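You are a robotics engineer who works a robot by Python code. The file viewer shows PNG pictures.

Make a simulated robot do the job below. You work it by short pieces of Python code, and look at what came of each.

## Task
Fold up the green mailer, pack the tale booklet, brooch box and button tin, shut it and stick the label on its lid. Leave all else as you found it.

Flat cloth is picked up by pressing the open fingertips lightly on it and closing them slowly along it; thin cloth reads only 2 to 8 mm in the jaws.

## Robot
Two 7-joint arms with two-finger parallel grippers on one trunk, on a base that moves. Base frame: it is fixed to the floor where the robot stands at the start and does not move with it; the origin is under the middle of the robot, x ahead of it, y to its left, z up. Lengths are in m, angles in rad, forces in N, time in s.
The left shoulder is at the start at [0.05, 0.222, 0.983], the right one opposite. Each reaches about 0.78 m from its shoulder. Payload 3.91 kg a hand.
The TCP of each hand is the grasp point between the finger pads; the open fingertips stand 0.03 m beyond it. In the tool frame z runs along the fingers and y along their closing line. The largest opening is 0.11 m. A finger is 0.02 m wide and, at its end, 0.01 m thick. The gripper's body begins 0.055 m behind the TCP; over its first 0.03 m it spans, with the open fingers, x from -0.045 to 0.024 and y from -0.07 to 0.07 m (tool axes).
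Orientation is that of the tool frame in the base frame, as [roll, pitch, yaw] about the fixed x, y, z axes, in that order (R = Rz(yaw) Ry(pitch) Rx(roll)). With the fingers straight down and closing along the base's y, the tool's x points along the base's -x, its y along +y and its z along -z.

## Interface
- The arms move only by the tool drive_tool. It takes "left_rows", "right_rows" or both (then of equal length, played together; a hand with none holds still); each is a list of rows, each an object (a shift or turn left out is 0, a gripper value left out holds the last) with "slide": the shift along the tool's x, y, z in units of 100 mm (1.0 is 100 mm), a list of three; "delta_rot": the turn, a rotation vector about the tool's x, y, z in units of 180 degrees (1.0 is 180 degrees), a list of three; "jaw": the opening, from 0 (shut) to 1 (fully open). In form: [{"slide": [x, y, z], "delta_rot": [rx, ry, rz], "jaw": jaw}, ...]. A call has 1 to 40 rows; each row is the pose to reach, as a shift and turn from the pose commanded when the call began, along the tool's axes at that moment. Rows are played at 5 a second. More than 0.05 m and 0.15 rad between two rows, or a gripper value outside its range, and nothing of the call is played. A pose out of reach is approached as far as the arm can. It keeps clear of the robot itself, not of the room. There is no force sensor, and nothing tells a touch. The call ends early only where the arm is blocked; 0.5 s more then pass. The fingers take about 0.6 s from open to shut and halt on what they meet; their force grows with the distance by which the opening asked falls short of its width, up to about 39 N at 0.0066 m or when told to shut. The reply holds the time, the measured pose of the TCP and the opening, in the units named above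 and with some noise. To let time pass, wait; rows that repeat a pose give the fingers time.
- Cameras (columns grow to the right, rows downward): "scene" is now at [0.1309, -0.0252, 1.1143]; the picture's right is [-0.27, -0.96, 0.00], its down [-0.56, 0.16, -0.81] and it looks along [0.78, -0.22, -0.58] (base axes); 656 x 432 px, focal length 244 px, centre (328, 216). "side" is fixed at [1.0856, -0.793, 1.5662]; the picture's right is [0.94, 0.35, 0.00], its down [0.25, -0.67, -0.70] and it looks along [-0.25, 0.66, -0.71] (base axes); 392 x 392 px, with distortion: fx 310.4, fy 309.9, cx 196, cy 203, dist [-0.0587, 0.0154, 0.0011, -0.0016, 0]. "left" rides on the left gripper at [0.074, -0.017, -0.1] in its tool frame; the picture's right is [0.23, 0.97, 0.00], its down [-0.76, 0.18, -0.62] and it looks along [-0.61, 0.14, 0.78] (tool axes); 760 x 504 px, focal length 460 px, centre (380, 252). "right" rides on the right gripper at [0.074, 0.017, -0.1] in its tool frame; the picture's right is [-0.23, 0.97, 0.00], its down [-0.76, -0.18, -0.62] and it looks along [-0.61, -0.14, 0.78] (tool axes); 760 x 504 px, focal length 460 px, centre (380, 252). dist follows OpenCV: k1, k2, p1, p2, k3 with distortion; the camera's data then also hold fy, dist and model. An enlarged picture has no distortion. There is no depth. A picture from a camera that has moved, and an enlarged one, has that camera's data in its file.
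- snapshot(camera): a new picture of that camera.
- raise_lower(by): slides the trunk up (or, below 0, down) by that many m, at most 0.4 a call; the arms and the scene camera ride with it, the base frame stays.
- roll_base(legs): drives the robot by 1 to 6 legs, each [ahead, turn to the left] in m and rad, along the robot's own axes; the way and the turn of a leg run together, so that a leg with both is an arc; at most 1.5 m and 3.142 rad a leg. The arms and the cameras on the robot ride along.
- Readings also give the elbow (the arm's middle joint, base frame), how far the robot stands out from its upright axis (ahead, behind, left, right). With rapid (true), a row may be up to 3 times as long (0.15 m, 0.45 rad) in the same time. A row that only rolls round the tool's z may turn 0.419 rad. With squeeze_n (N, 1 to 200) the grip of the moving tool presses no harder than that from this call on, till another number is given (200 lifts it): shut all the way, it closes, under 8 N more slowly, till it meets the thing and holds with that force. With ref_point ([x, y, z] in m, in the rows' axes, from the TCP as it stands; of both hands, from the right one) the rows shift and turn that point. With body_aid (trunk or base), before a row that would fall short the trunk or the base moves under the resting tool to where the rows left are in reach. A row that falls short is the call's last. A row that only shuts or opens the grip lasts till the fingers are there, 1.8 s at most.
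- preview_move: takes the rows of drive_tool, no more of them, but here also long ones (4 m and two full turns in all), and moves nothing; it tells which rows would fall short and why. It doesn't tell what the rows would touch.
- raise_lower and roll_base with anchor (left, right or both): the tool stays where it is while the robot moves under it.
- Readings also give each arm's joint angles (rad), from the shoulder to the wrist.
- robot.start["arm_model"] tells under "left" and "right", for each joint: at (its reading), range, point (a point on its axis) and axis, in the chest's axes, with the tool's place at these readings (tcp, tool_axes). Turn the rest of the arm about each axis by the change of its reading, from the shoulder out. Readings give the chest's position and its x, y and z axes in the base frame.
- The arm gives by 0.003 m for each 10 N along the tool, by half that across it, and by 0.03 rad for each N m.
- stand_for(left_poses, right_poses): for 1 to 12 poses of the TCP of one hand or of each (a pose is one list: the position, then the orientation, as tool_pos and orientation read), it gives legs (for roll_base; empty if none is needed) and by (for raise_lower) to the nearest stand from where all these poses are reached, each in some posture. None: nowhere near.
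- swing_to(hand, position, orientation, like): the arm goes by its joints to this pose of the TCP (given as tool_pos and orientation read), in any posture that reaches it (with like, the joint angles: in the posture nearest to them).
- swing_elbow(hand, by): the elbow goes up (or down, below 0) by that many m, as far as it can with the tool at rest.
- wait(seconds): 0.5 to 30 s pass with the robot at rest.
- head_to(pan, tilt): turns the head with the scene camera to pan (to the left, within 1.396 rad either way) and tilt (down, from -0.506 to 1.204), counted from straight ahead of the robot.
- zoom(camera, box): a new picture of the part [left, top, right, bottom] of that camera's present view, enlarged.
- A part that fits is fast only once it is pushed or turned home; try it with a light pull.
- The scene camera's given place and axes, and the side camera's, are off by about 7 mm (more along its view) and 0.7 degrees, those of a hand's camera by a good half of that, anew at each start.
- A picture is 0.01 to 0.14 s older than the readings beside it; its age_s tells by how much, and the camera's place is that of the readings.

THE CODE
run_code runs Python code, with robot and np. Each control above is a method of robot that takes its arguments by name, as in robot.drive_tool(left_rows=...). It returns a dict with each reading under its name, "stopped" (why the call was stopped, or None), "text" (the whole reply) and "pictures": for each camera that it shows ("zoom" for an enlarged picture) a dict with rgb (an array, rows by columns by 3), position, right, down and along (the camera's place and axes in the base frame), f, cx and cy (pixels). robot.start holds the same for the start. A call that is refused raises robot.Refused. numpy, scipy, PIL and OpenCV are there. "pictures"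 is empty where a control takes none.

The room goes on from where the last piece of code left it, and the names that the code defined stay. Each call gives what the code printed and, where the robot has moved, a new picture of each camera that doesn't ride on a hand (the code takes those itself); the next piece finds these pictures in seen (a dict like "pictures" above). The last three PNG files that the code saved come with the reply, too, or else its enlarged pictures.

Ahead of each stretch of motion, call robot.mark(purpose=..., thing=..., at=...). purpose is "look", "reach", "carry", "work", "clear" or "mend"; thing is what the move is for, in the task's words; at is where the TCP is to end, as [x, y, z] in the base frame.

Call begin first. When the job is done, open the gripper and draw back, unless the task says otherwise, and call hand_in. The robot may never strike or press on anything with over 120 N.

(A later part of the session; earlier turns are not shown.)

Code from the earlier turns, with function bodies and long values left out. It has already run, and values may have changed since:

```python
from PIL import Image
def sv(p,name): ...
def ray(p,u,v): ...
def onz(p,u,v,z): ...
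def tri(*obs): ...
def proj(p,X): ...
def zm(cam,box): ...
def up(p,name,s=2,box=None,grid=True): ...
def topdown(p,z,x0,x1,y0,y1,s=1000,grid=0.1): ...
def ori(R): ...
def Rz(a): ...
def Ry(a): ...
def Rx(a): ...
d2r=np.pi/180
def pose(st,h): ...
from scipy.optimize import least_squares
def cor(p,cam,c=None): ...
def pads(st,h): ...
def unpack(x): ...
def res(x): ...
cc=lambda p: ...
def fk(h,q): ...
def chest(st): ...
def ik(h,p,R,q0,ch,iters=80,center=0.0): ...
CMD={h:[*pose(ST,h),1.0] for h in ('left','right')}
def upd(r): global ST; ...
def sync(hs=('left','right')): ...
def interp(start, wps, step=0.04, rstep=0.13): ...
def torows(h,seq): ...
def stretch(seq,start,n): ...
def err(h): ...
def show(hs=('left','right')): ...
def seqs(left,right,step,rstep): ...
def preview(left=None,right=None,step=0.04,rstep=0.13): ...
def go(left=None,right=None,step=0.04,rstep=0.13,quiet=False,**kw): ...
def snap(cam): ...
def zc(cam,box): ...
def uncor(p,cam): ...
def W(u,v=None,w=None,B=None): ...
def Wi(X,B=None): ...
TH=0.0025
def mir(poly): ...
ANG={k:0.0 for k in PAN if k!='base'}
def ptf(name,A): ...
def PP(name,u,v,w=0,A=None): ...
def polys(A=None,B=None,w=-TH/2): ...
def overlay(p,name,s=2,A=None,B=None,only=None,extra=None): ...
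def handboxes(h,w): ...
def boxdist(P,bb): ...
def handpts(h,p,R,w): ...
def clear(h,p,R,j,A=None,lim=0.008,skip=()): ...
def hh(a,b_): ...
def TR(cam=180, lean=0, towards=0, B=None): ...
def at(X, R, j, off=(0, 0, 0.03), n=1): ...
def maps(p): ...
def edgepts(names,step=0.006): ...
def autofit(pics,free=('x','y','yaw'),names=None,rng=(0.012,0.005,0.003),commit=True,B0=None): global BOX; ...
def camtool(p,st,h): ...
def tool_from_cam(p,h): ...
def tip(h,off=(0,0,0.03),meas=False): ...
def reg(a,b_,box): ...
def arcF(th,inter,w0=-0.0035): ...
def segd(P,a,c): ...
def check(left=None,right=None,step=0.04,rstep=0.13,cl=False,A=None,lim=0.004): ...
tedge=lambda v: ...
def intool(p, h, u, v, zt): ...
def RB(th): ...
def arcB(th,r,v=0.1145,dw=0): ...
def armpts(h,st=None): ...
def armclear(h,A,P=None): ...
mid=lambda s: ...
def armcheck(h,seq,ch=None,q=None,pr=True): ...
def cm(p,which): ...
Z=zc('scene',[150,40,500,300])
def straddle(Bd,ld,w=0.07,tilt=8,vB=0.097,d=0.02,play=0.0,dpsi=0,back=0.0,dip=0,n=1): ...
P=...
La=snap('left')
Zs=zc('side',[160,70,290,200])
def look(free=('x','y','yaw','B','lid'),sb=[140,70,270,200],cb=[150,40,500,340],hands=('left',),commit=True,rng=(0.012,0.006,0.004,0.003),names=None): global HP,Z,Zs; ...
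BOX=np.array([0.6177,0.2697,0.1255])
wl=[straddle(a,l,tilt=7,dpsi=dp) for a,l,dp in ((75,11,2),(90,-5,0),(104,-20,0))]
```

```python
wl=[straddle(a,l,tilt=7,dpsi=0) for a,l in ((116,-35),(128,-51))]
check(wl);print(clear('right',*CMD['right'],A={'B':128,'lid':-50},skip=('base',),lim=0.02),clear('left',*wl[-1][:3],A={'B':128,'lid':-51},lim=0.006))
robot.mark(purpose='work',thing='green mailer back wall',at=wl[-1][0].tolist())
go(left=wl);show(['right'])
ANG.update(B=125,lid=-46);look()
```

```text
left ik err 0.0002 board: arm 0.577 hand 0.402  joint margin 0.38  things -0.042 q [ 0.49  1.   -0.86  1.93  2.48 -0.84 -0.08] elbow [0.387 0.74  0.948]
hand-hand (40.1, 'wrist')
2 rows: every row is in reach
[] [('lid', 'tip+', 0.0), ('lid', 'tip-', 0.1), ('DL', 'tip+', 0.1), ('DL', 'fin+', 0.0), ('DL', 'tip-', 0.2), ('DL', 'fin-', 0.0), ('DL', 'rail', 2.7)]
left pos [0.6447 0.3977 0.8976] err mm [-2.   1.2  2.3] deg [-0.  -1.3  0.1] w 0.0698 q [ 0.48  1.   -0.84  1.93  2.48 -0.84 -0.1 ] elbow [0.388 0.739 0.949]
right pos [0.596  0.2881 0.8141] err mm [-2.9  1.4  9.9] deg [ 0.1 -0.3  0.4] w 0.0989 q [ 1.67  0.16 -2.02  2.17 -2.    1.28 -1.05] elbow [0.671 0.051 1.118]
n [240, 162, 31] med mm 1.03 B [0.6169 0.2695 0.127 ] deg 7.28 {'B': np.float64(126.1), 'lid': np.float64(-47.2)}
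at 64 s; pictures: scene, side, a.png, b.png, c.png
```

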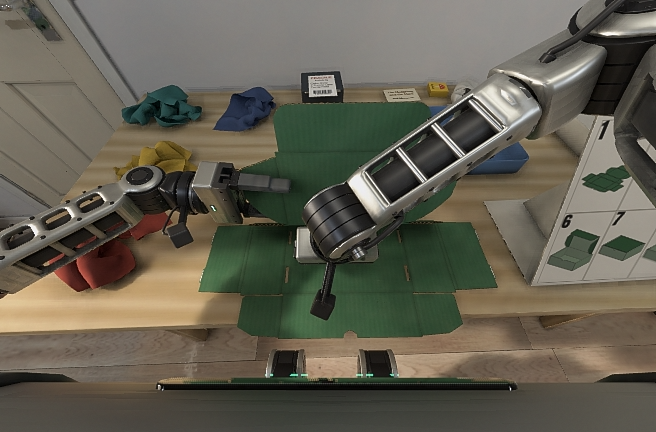

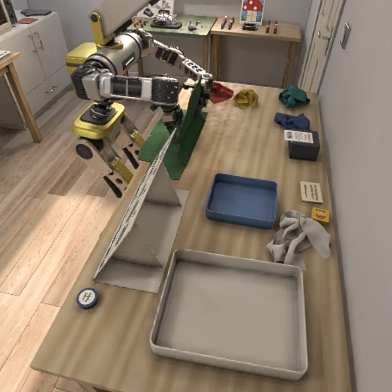

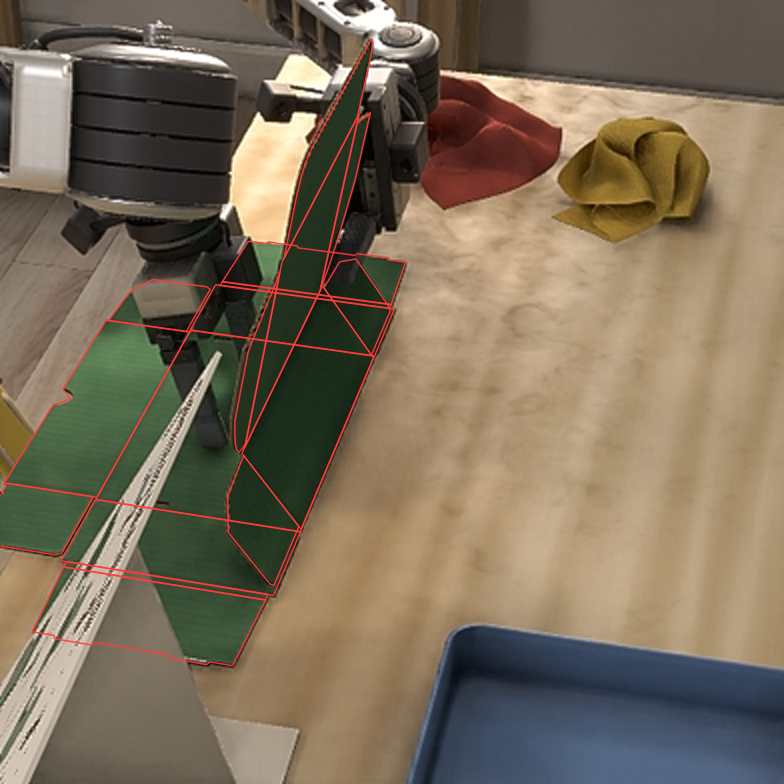

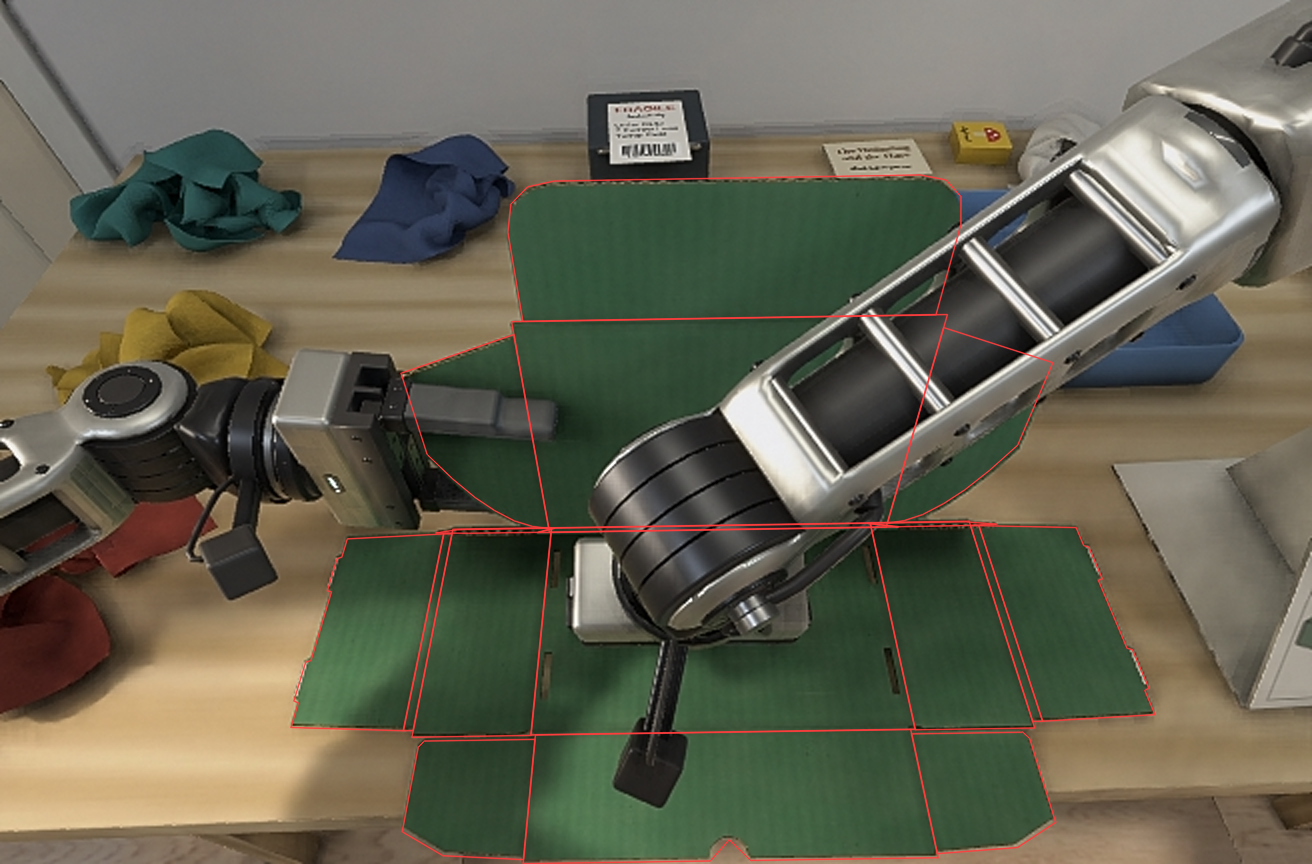

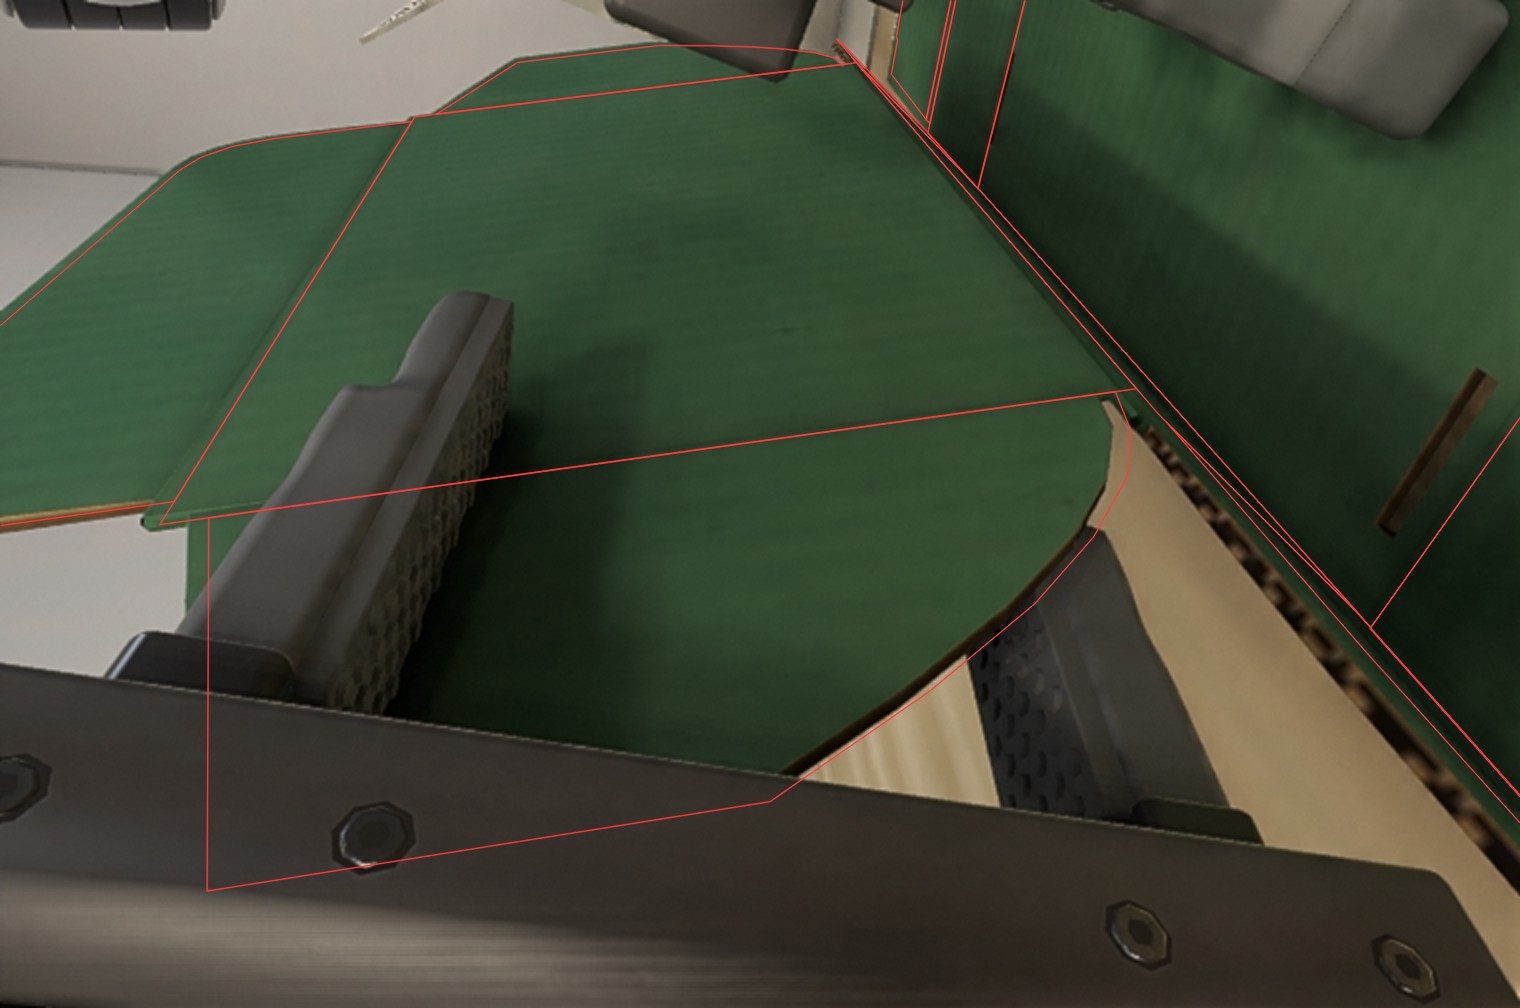

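```python
wl=[straddle(108,-31,tilt=7,dpsi=4,play=0.002),straddle(88,-12,tilt=7,dpsi=18,play=0.013,back=0.004,n=2)]
robot.mark(purpose='clear',thing='green mailer back wall',at=wl[-1][0].tolist())
go(left=wl)
ANG.update(B=88,lid=-12);look()
print(clear('left',*CMD['left'],lim=0.02))
```

```text
left pos [0.6926 0.4087 0.9059] err mm [-0.7  1.8 -1.4] deg [ 0.  -0.2 -0.2] w 0.0698 q [ 0.56  0.88 -0.78  1.75  2.41 -0.98 -0.29] elbow [0.414 0.722 0.936]
n [227, 169, 23] med mm 0.93 B [0.6182 0.2692 0.1228] deg 7.04 {'B': np.float64(79.6), 'lid': np.float64(-9.5)}
[('B', 'tip+', 11.9), ('B', 'fin+', 19.8), ('lid', 'tip+', -0.6), ('lid', 'fin+', 19.9), ('eBL', 'tip+', 14.3), ('eBL', 'fin+', 15.1), ('eBL', 'rail', 16.0), ('DL', 'tip+', -0.2), ('DL', 'fin+', -1.1), ('DL', 'rail', 11.9), ('DL', 'block', 13.9)]
at 66 s; pictures: scene, side, a.png, b.png, c.png
```

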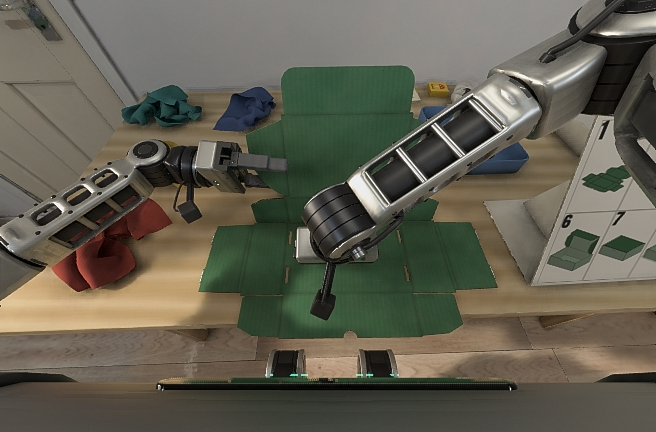

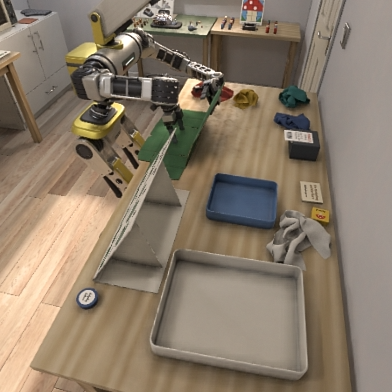

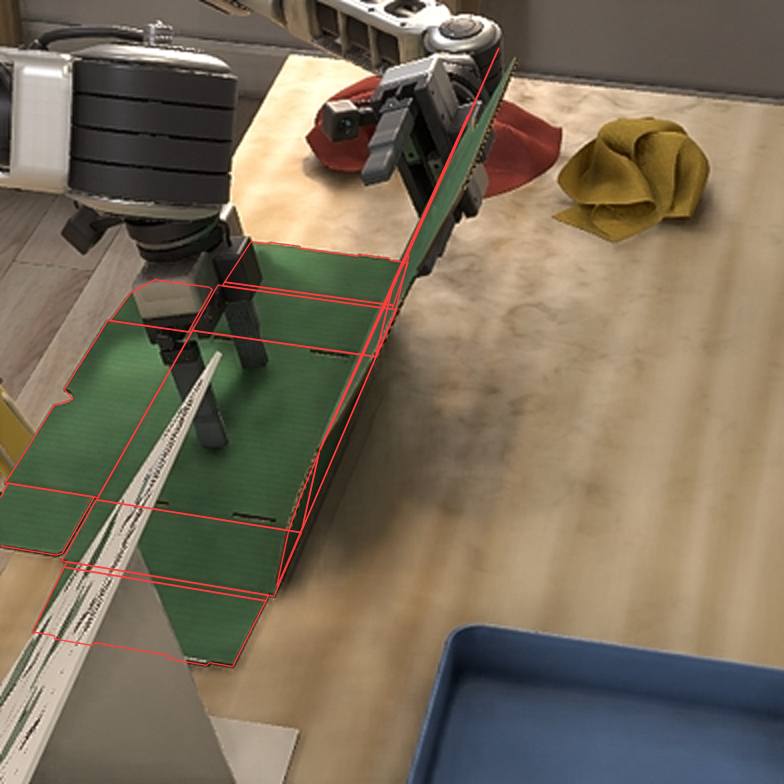

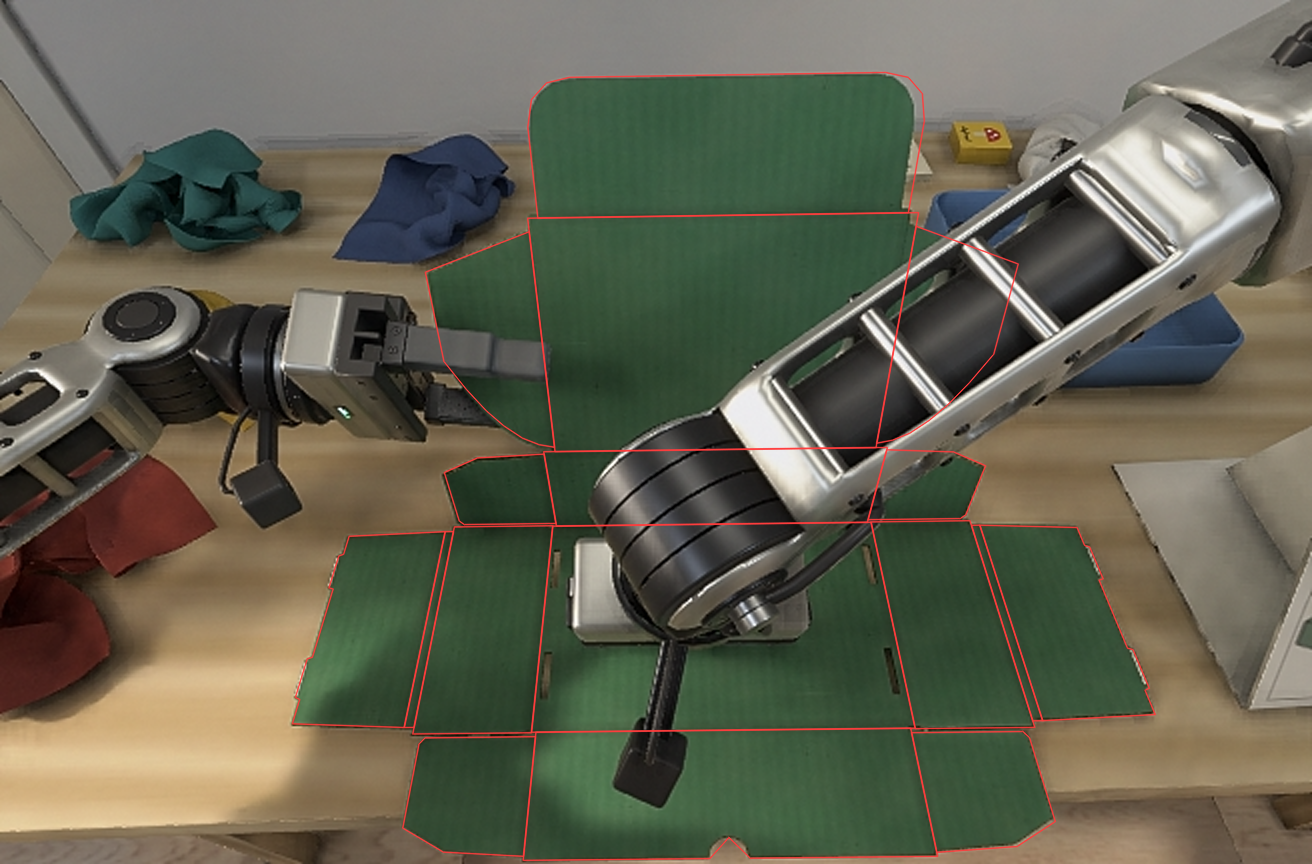

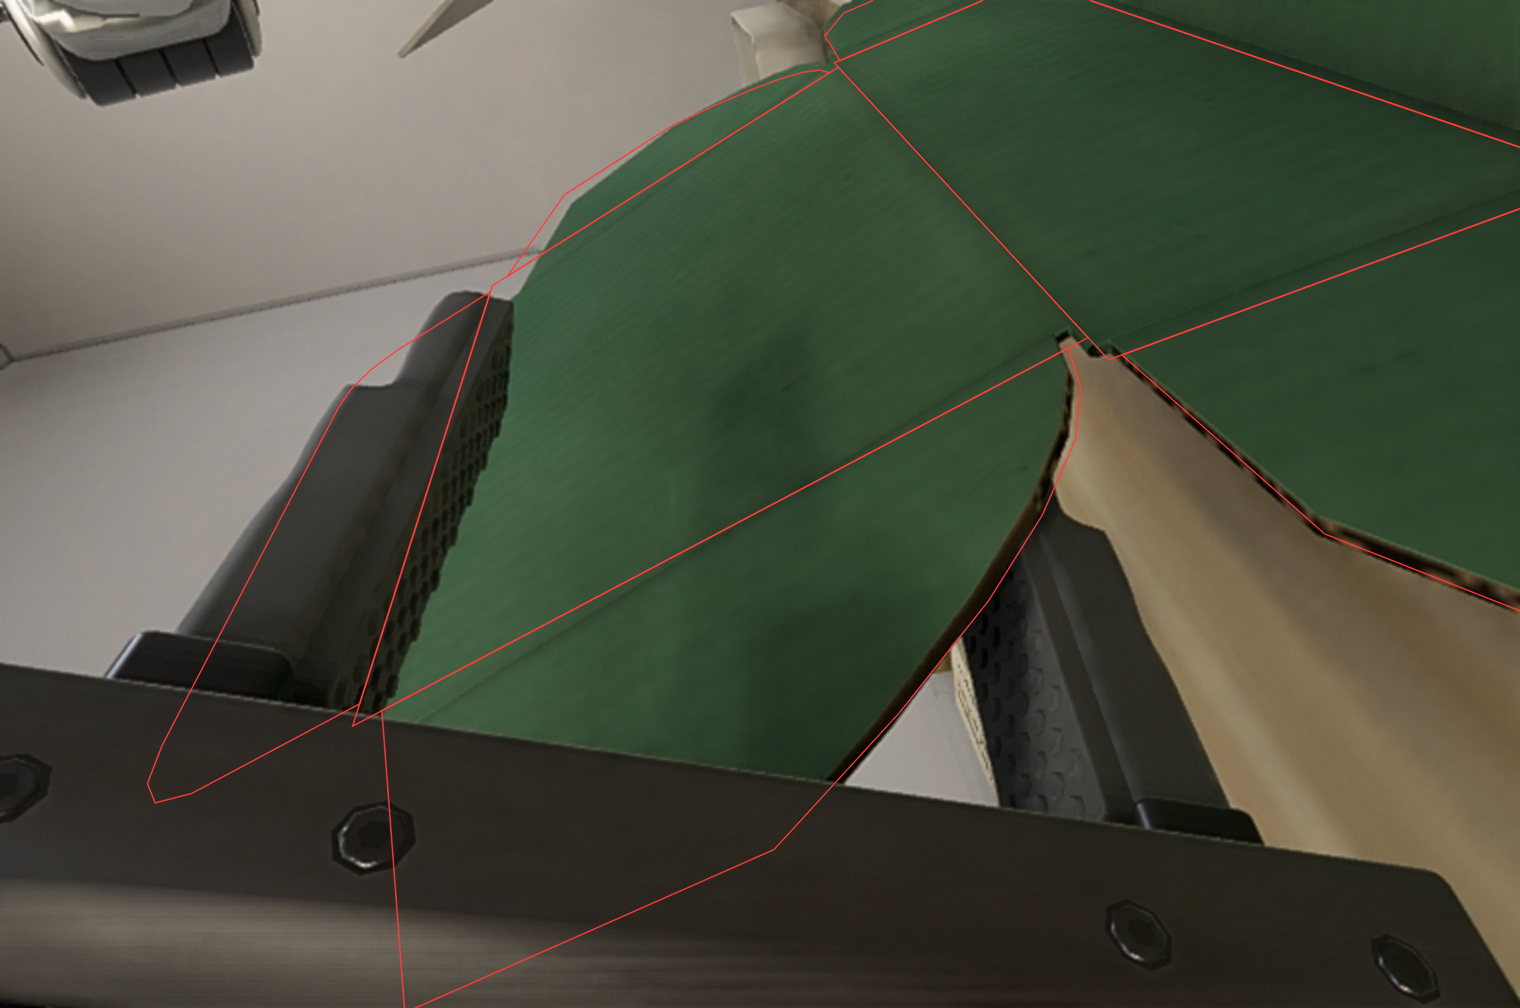

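```python
def pickfit(ob,free,commit=False):
    # ob: (pic,u,v (2x),panel,pu,pv)
    global BOX
    def setp(x):
        B2=BOX.copy();A2=dict(ANG)
        for n,v in zip(free,x):
            if n in('x','y','yaw'): B2[('x','y','yaw').index(n)]+=v
            else: A2[n]+=v/d2r
        return B2,A2
    def f(x):
        B2,A2=setp(x);r=[]
        for p,u,v,k,pu,pv in ob:
            X=W(PP(k,pu,pv,-TH/2,A2),B=B2);r+=list((proj(p,X)[0]-[u/2,v/2])*((X-p['position'])@p['along'])/p['f']*1000)
        return np.r_[r,x]
    s=least_squares(f,np.zeros(len(free)),x_scale=0.01,loss='soft_l1');B2,A2=setp(s.x)
    print('res mm',s.fun[:-len(free)].round(1),B2,{k:round(float(A2[k]),1) for k in free if k in A2})
    if commit: BOX=B2;ANG.update(A2)
    return B2,A2
BOX=np.array([0.6173,0.2695,0.1262])
wl=[straddle(78,-12,tilt=7,dpsi=18,play=0.016,back=0.004,n=2)]
robot.mark(purpose='clear',thing='green mailer back wall',at=wl[-1][0].tolist())
go(left=wl)
ANG.update(B=76,lid=-13);look(free=('B','lid'))
print(clear('left',*CMD['left'],lim=0.02))
```

```text
left pos [0.7166 0.4101 0.9021] err mm [-1.2  0.2  1.1] deg [ 0.1 -0.4 -0.3] w 0.07 q [ 0.64  0.82 -0.83  1.62  2.43 -1.05 -0.15] elbow [0.438 0.708 0.931]
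n [233, 176, 14] med mm 1.03 B [0.6173 0.2695 0.1262] deg 7.23 {'B': np.float64(70.3), 'lid': np.float64(-15.8)}
[('B', 'tip+', 16.4), ('lid', 'tip+', 2.7), ('lid', 'fin+', 19.4), ('eBL', 'tip+', 18.3), ('eBL', 'fin+', 19.7), ('eBL', 'rail', 18.4), ('DL', 'tip+', 2.3), ('DL', 'fin+', 1.9), ('DL', 'rail', 11.3), ('DL', 'block', 13.0)]
at 66 s; pictures: scene, side, a.png, b.png, c.png
```

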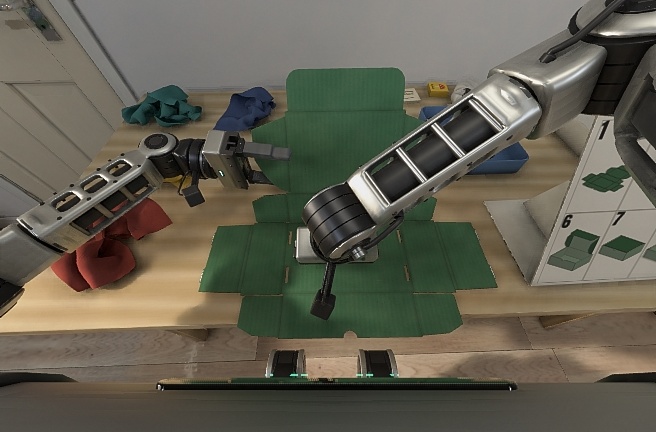

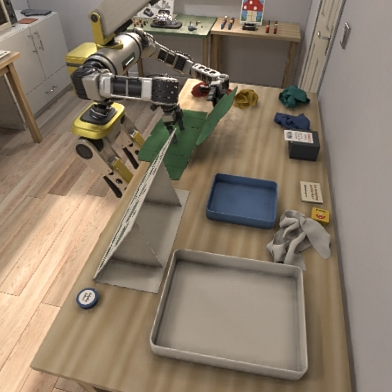

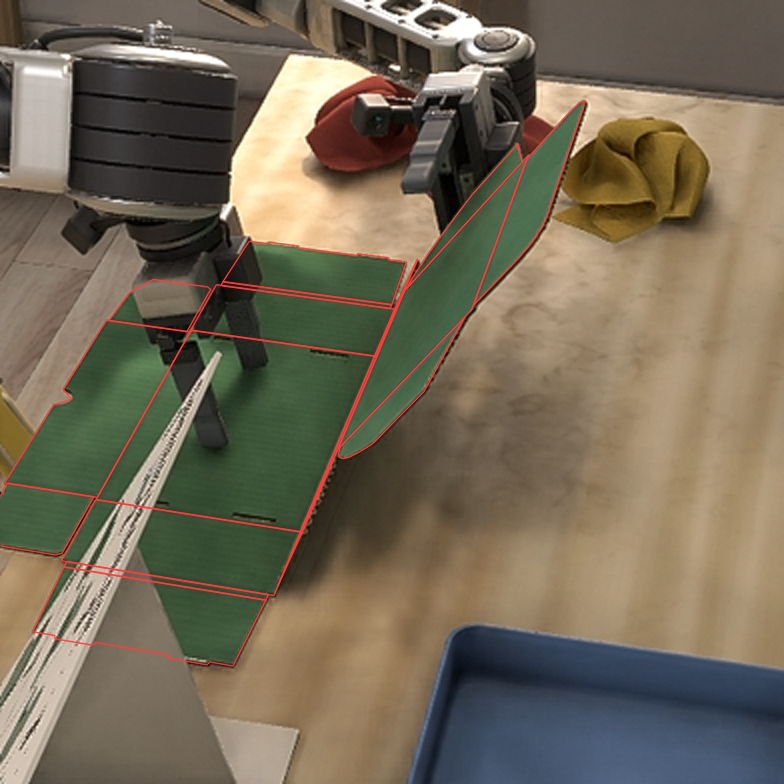

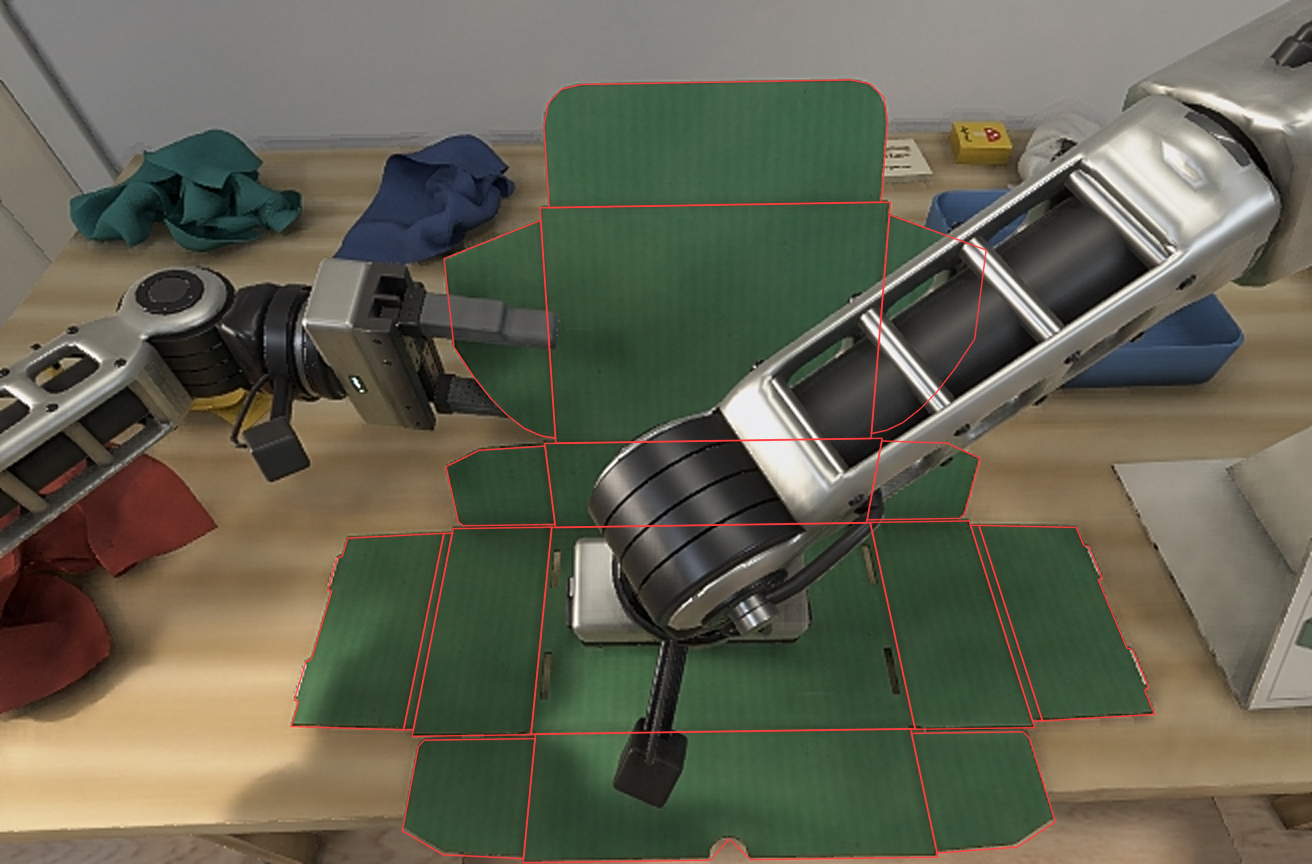

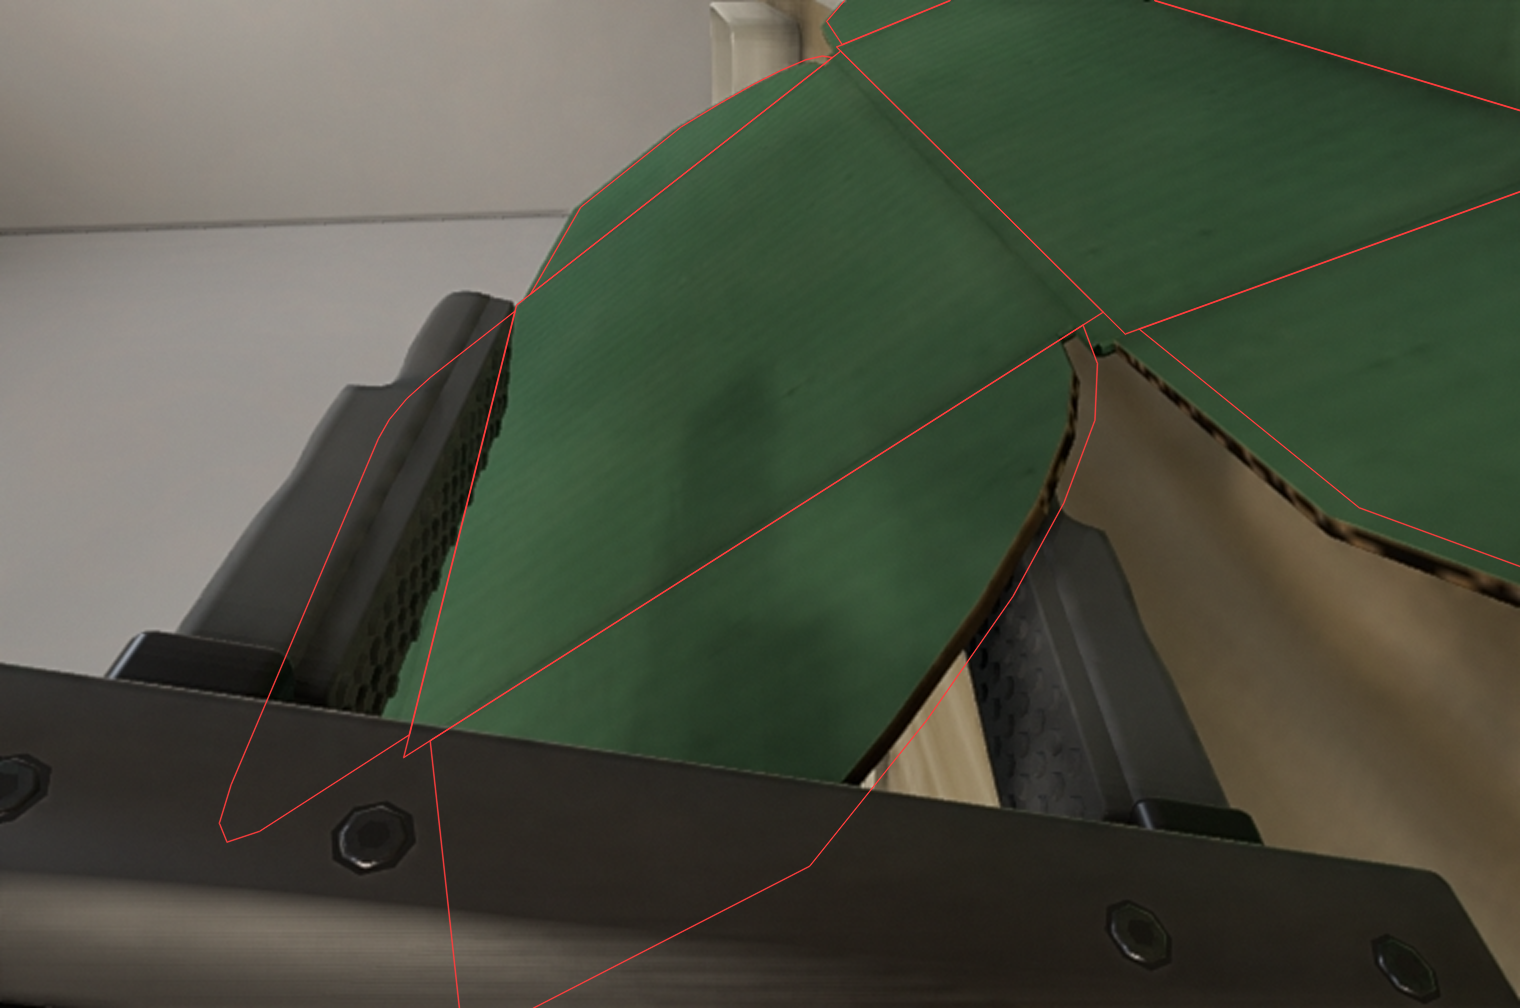

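```python
K=((80,-13,5,0.002),(98,-22,1,0),(116,-37,0,0),(130,-51,0,0),(142,-62,0,0),(153,-72,0,0))
wl=[straddle(a,l,tilt=8,vB=0.098,d=0.021,dpsi=dp,play=pl) for a,l,dp,pl in K]
check(wl)
for (a,l,_,_),s in list(zip(K,wl))[-2:]:
    A={'B':a-1.5,'lid':l+3};print(clear('right',*CMD['right'],A=A,skip=('base',),lim=0.02),armclear('right',A),clear('left',*s[:3],A={'B':a,'lid':l},lim=0.008),Wi(handpts('left',s[0],s[1],s[2]*0.11))[:,2].min())
```

```text
left ik err 0.0000 board: arm 0.576 hand 0.402  joint margin 0.42  things -0.047 q [ 0.38  1.01 -0.82  1.97  2.43 -0.81 -0.18] elbow [0.368 0.741 0.943]
hand-hand (16.6, 'body')
7 rows: every row is in reach
[('lid', 'block', 13.8)] (0.032, 'tuck') [('lid', 'tip+', 0.1), ('lid', 'tip-', 0.0), ('lid', 'fin-', 5.8), ('DL', 'tip+', 0.0), ('DL', 'fin+', 0.1), ('DL', 'tip-', 0.0), ('DL', 'fin-', 0.0), ('DL', 'rail', 2.3)] 0.045226948911554765
[('B', 'fin+', 19.3), ('B', 'fin-', 19.9), ('lid', 'fin+', 19.3), ('lid', 'fin-', 19.9), ('lid', 'block', 7.1)] (0.026, 'tuck') [('lid', 'tip+', 0.1), ('lid', 'tip-', 0.0), ('lid', 'fin-', 5.8), ('DL', 'tip+', 0.0), ('DL', 'fin+', 0.1), ('DL', 'tip-', 0.0), ('DL', 'fin-', 0.0), ('DL', 'rail', 2.3)] 0.03383486298224203
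at 66 s; pictures: scene, side
```

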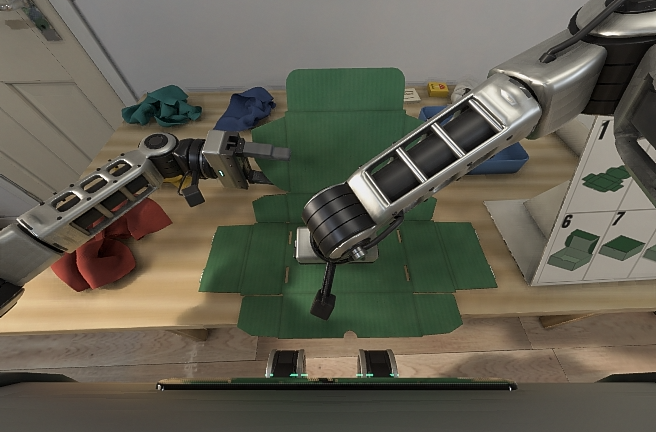

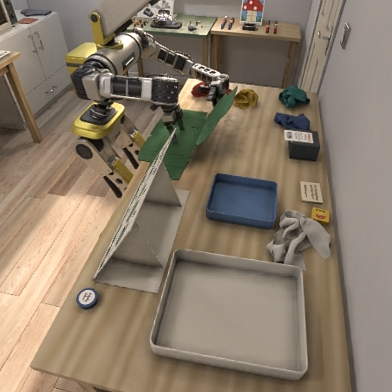

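```python
robot.mark(purpose='work',thing='green mailer back wall',at=wl[-1][0].tolist())
go(left=wl)
ANG.update(B=151,lid=-68);look(free=('B','lid'))
```

```text
left pos [0.6273 0.392  0.8793] err mm [ 3.4 -1.9  5.2] deg [-0.2 -1.8  0.5] w 0.07 q [ 0.4   1.03 -0.83  1.98  2.45 -0.79 -0.22] elbow [0.371 0.74  0.948]
n [247, 152, 27] med mm 0.8 B [0.6173 0.2695 0.1262] deg 7.23 {'B': np.float64(143.1), 'lid': np.float64(-59.9)}
at 69 s; pictures: scene, side, a.png, b.png, c.png
```

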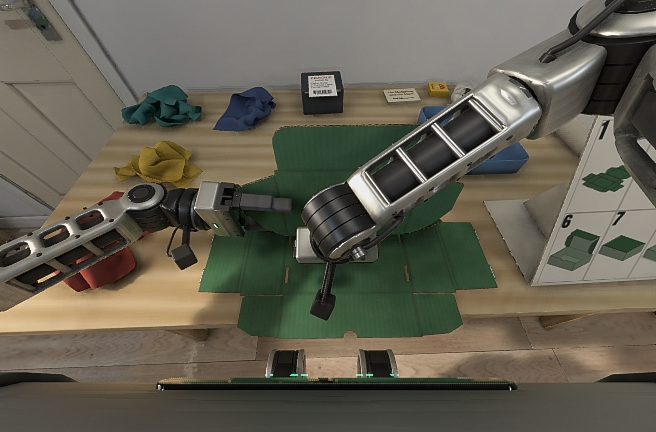

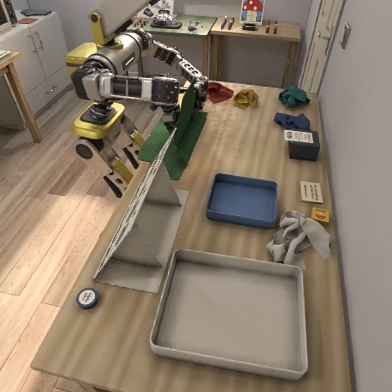

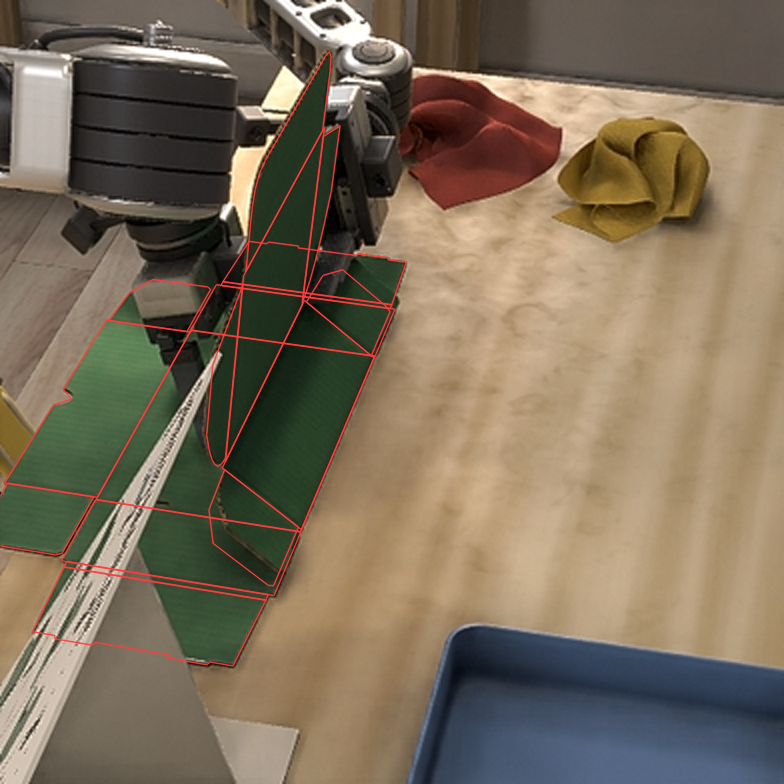

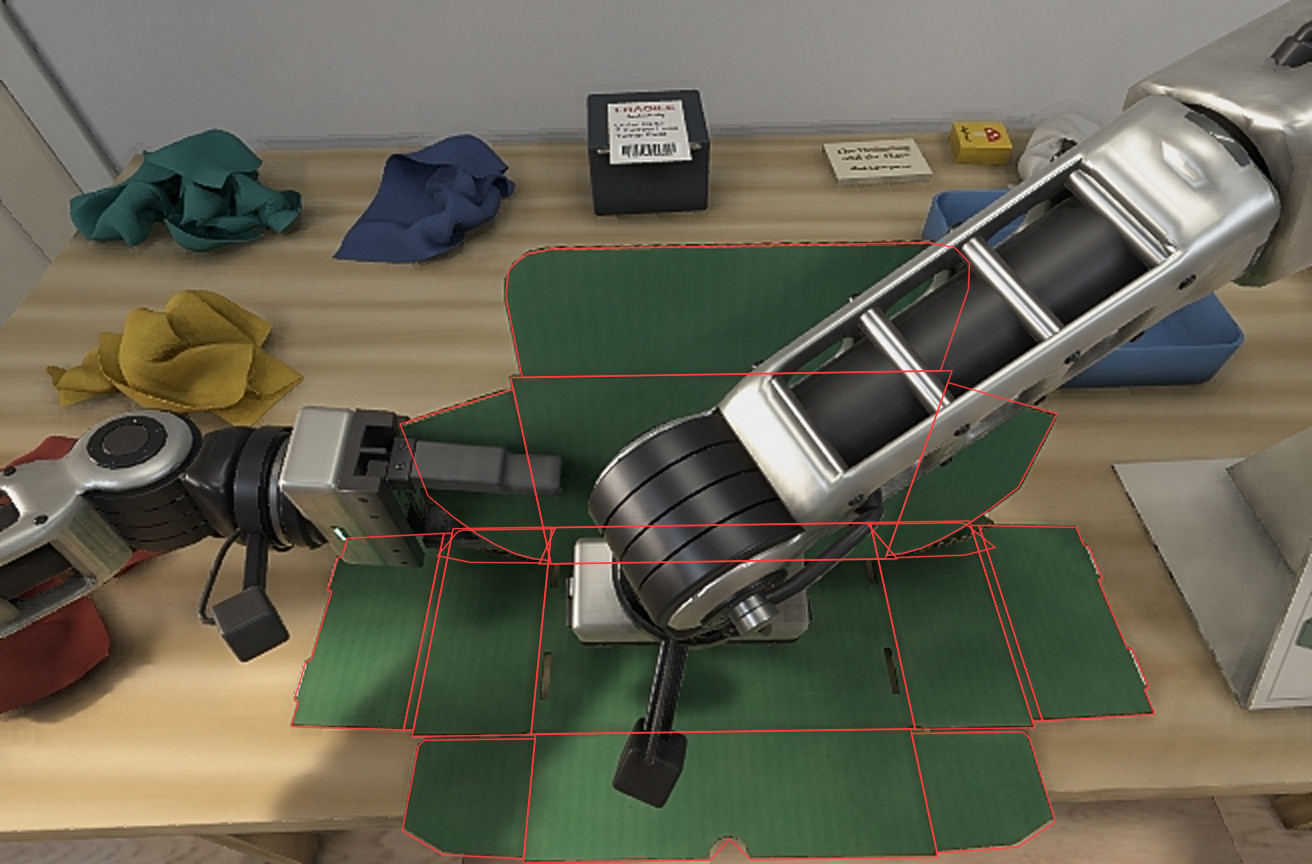

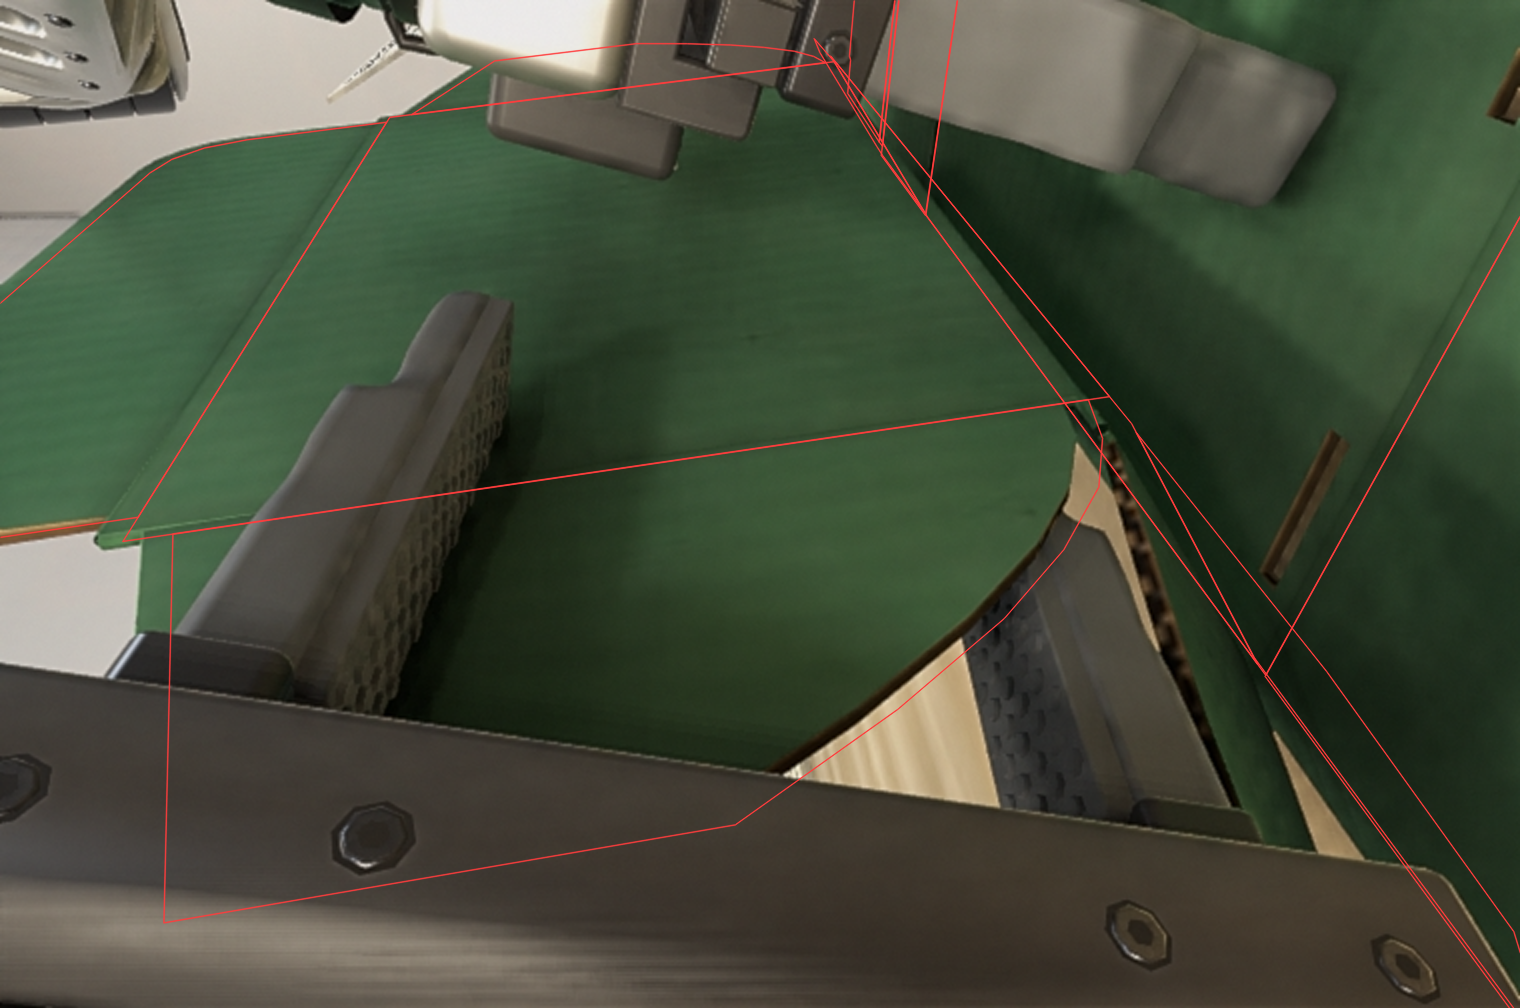

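```python
wl=[straddle(132,-52,tilt=8,vB=0.098,d=0.021,dpsi=1),straddle(115,-42,tilt=8,vB=0.098,d=0.021,dpsi=5,play=0.002),straddle(98,-33,tilt=8,vB=0.10,d=0.024,dpsi=10,play=0.006),straddle(82,-27,tilt=8,vB=0.10,d=0.03,dpsi=20,play=0.016,back=0.01,n=2)]
robot.mark(purpose='clear',thing='green mailer back wall',at=wl[-1][0].tolist())
go(left=wl)
ANG.update(B=82,lid=-27);look(free=('B','lid'))
print(clear('left',*CMD['left'],lim=0.02))
```

```text
left pos [0.7255 0.4171 0.9043] err mm [-0.3 -2.2 -0.2] deg [-0.1 -0.2 -0.1] w 0.07 q [ 0.71  0.81 -0.87  1.54  2.47 -1.11 -0.02] elbow [0.446 0.711 0.942]
n [229, 177, 25] med mm 1.18 B [0.6173 0.2695 0.1262] deg 7.23 {'B': np.float64(71.4), 'lid': np.float64(-24.8)}
[('B', 'tip+', 19.6), ('lid', 'tip+', 3.6), ('DL', 'tip+', -0.0), ('DL', 'fin+', -0.3), ('DL', 'rail', 19.2)]
at 70 s; pictures: scene, side, a.png, b.png, c.png
```

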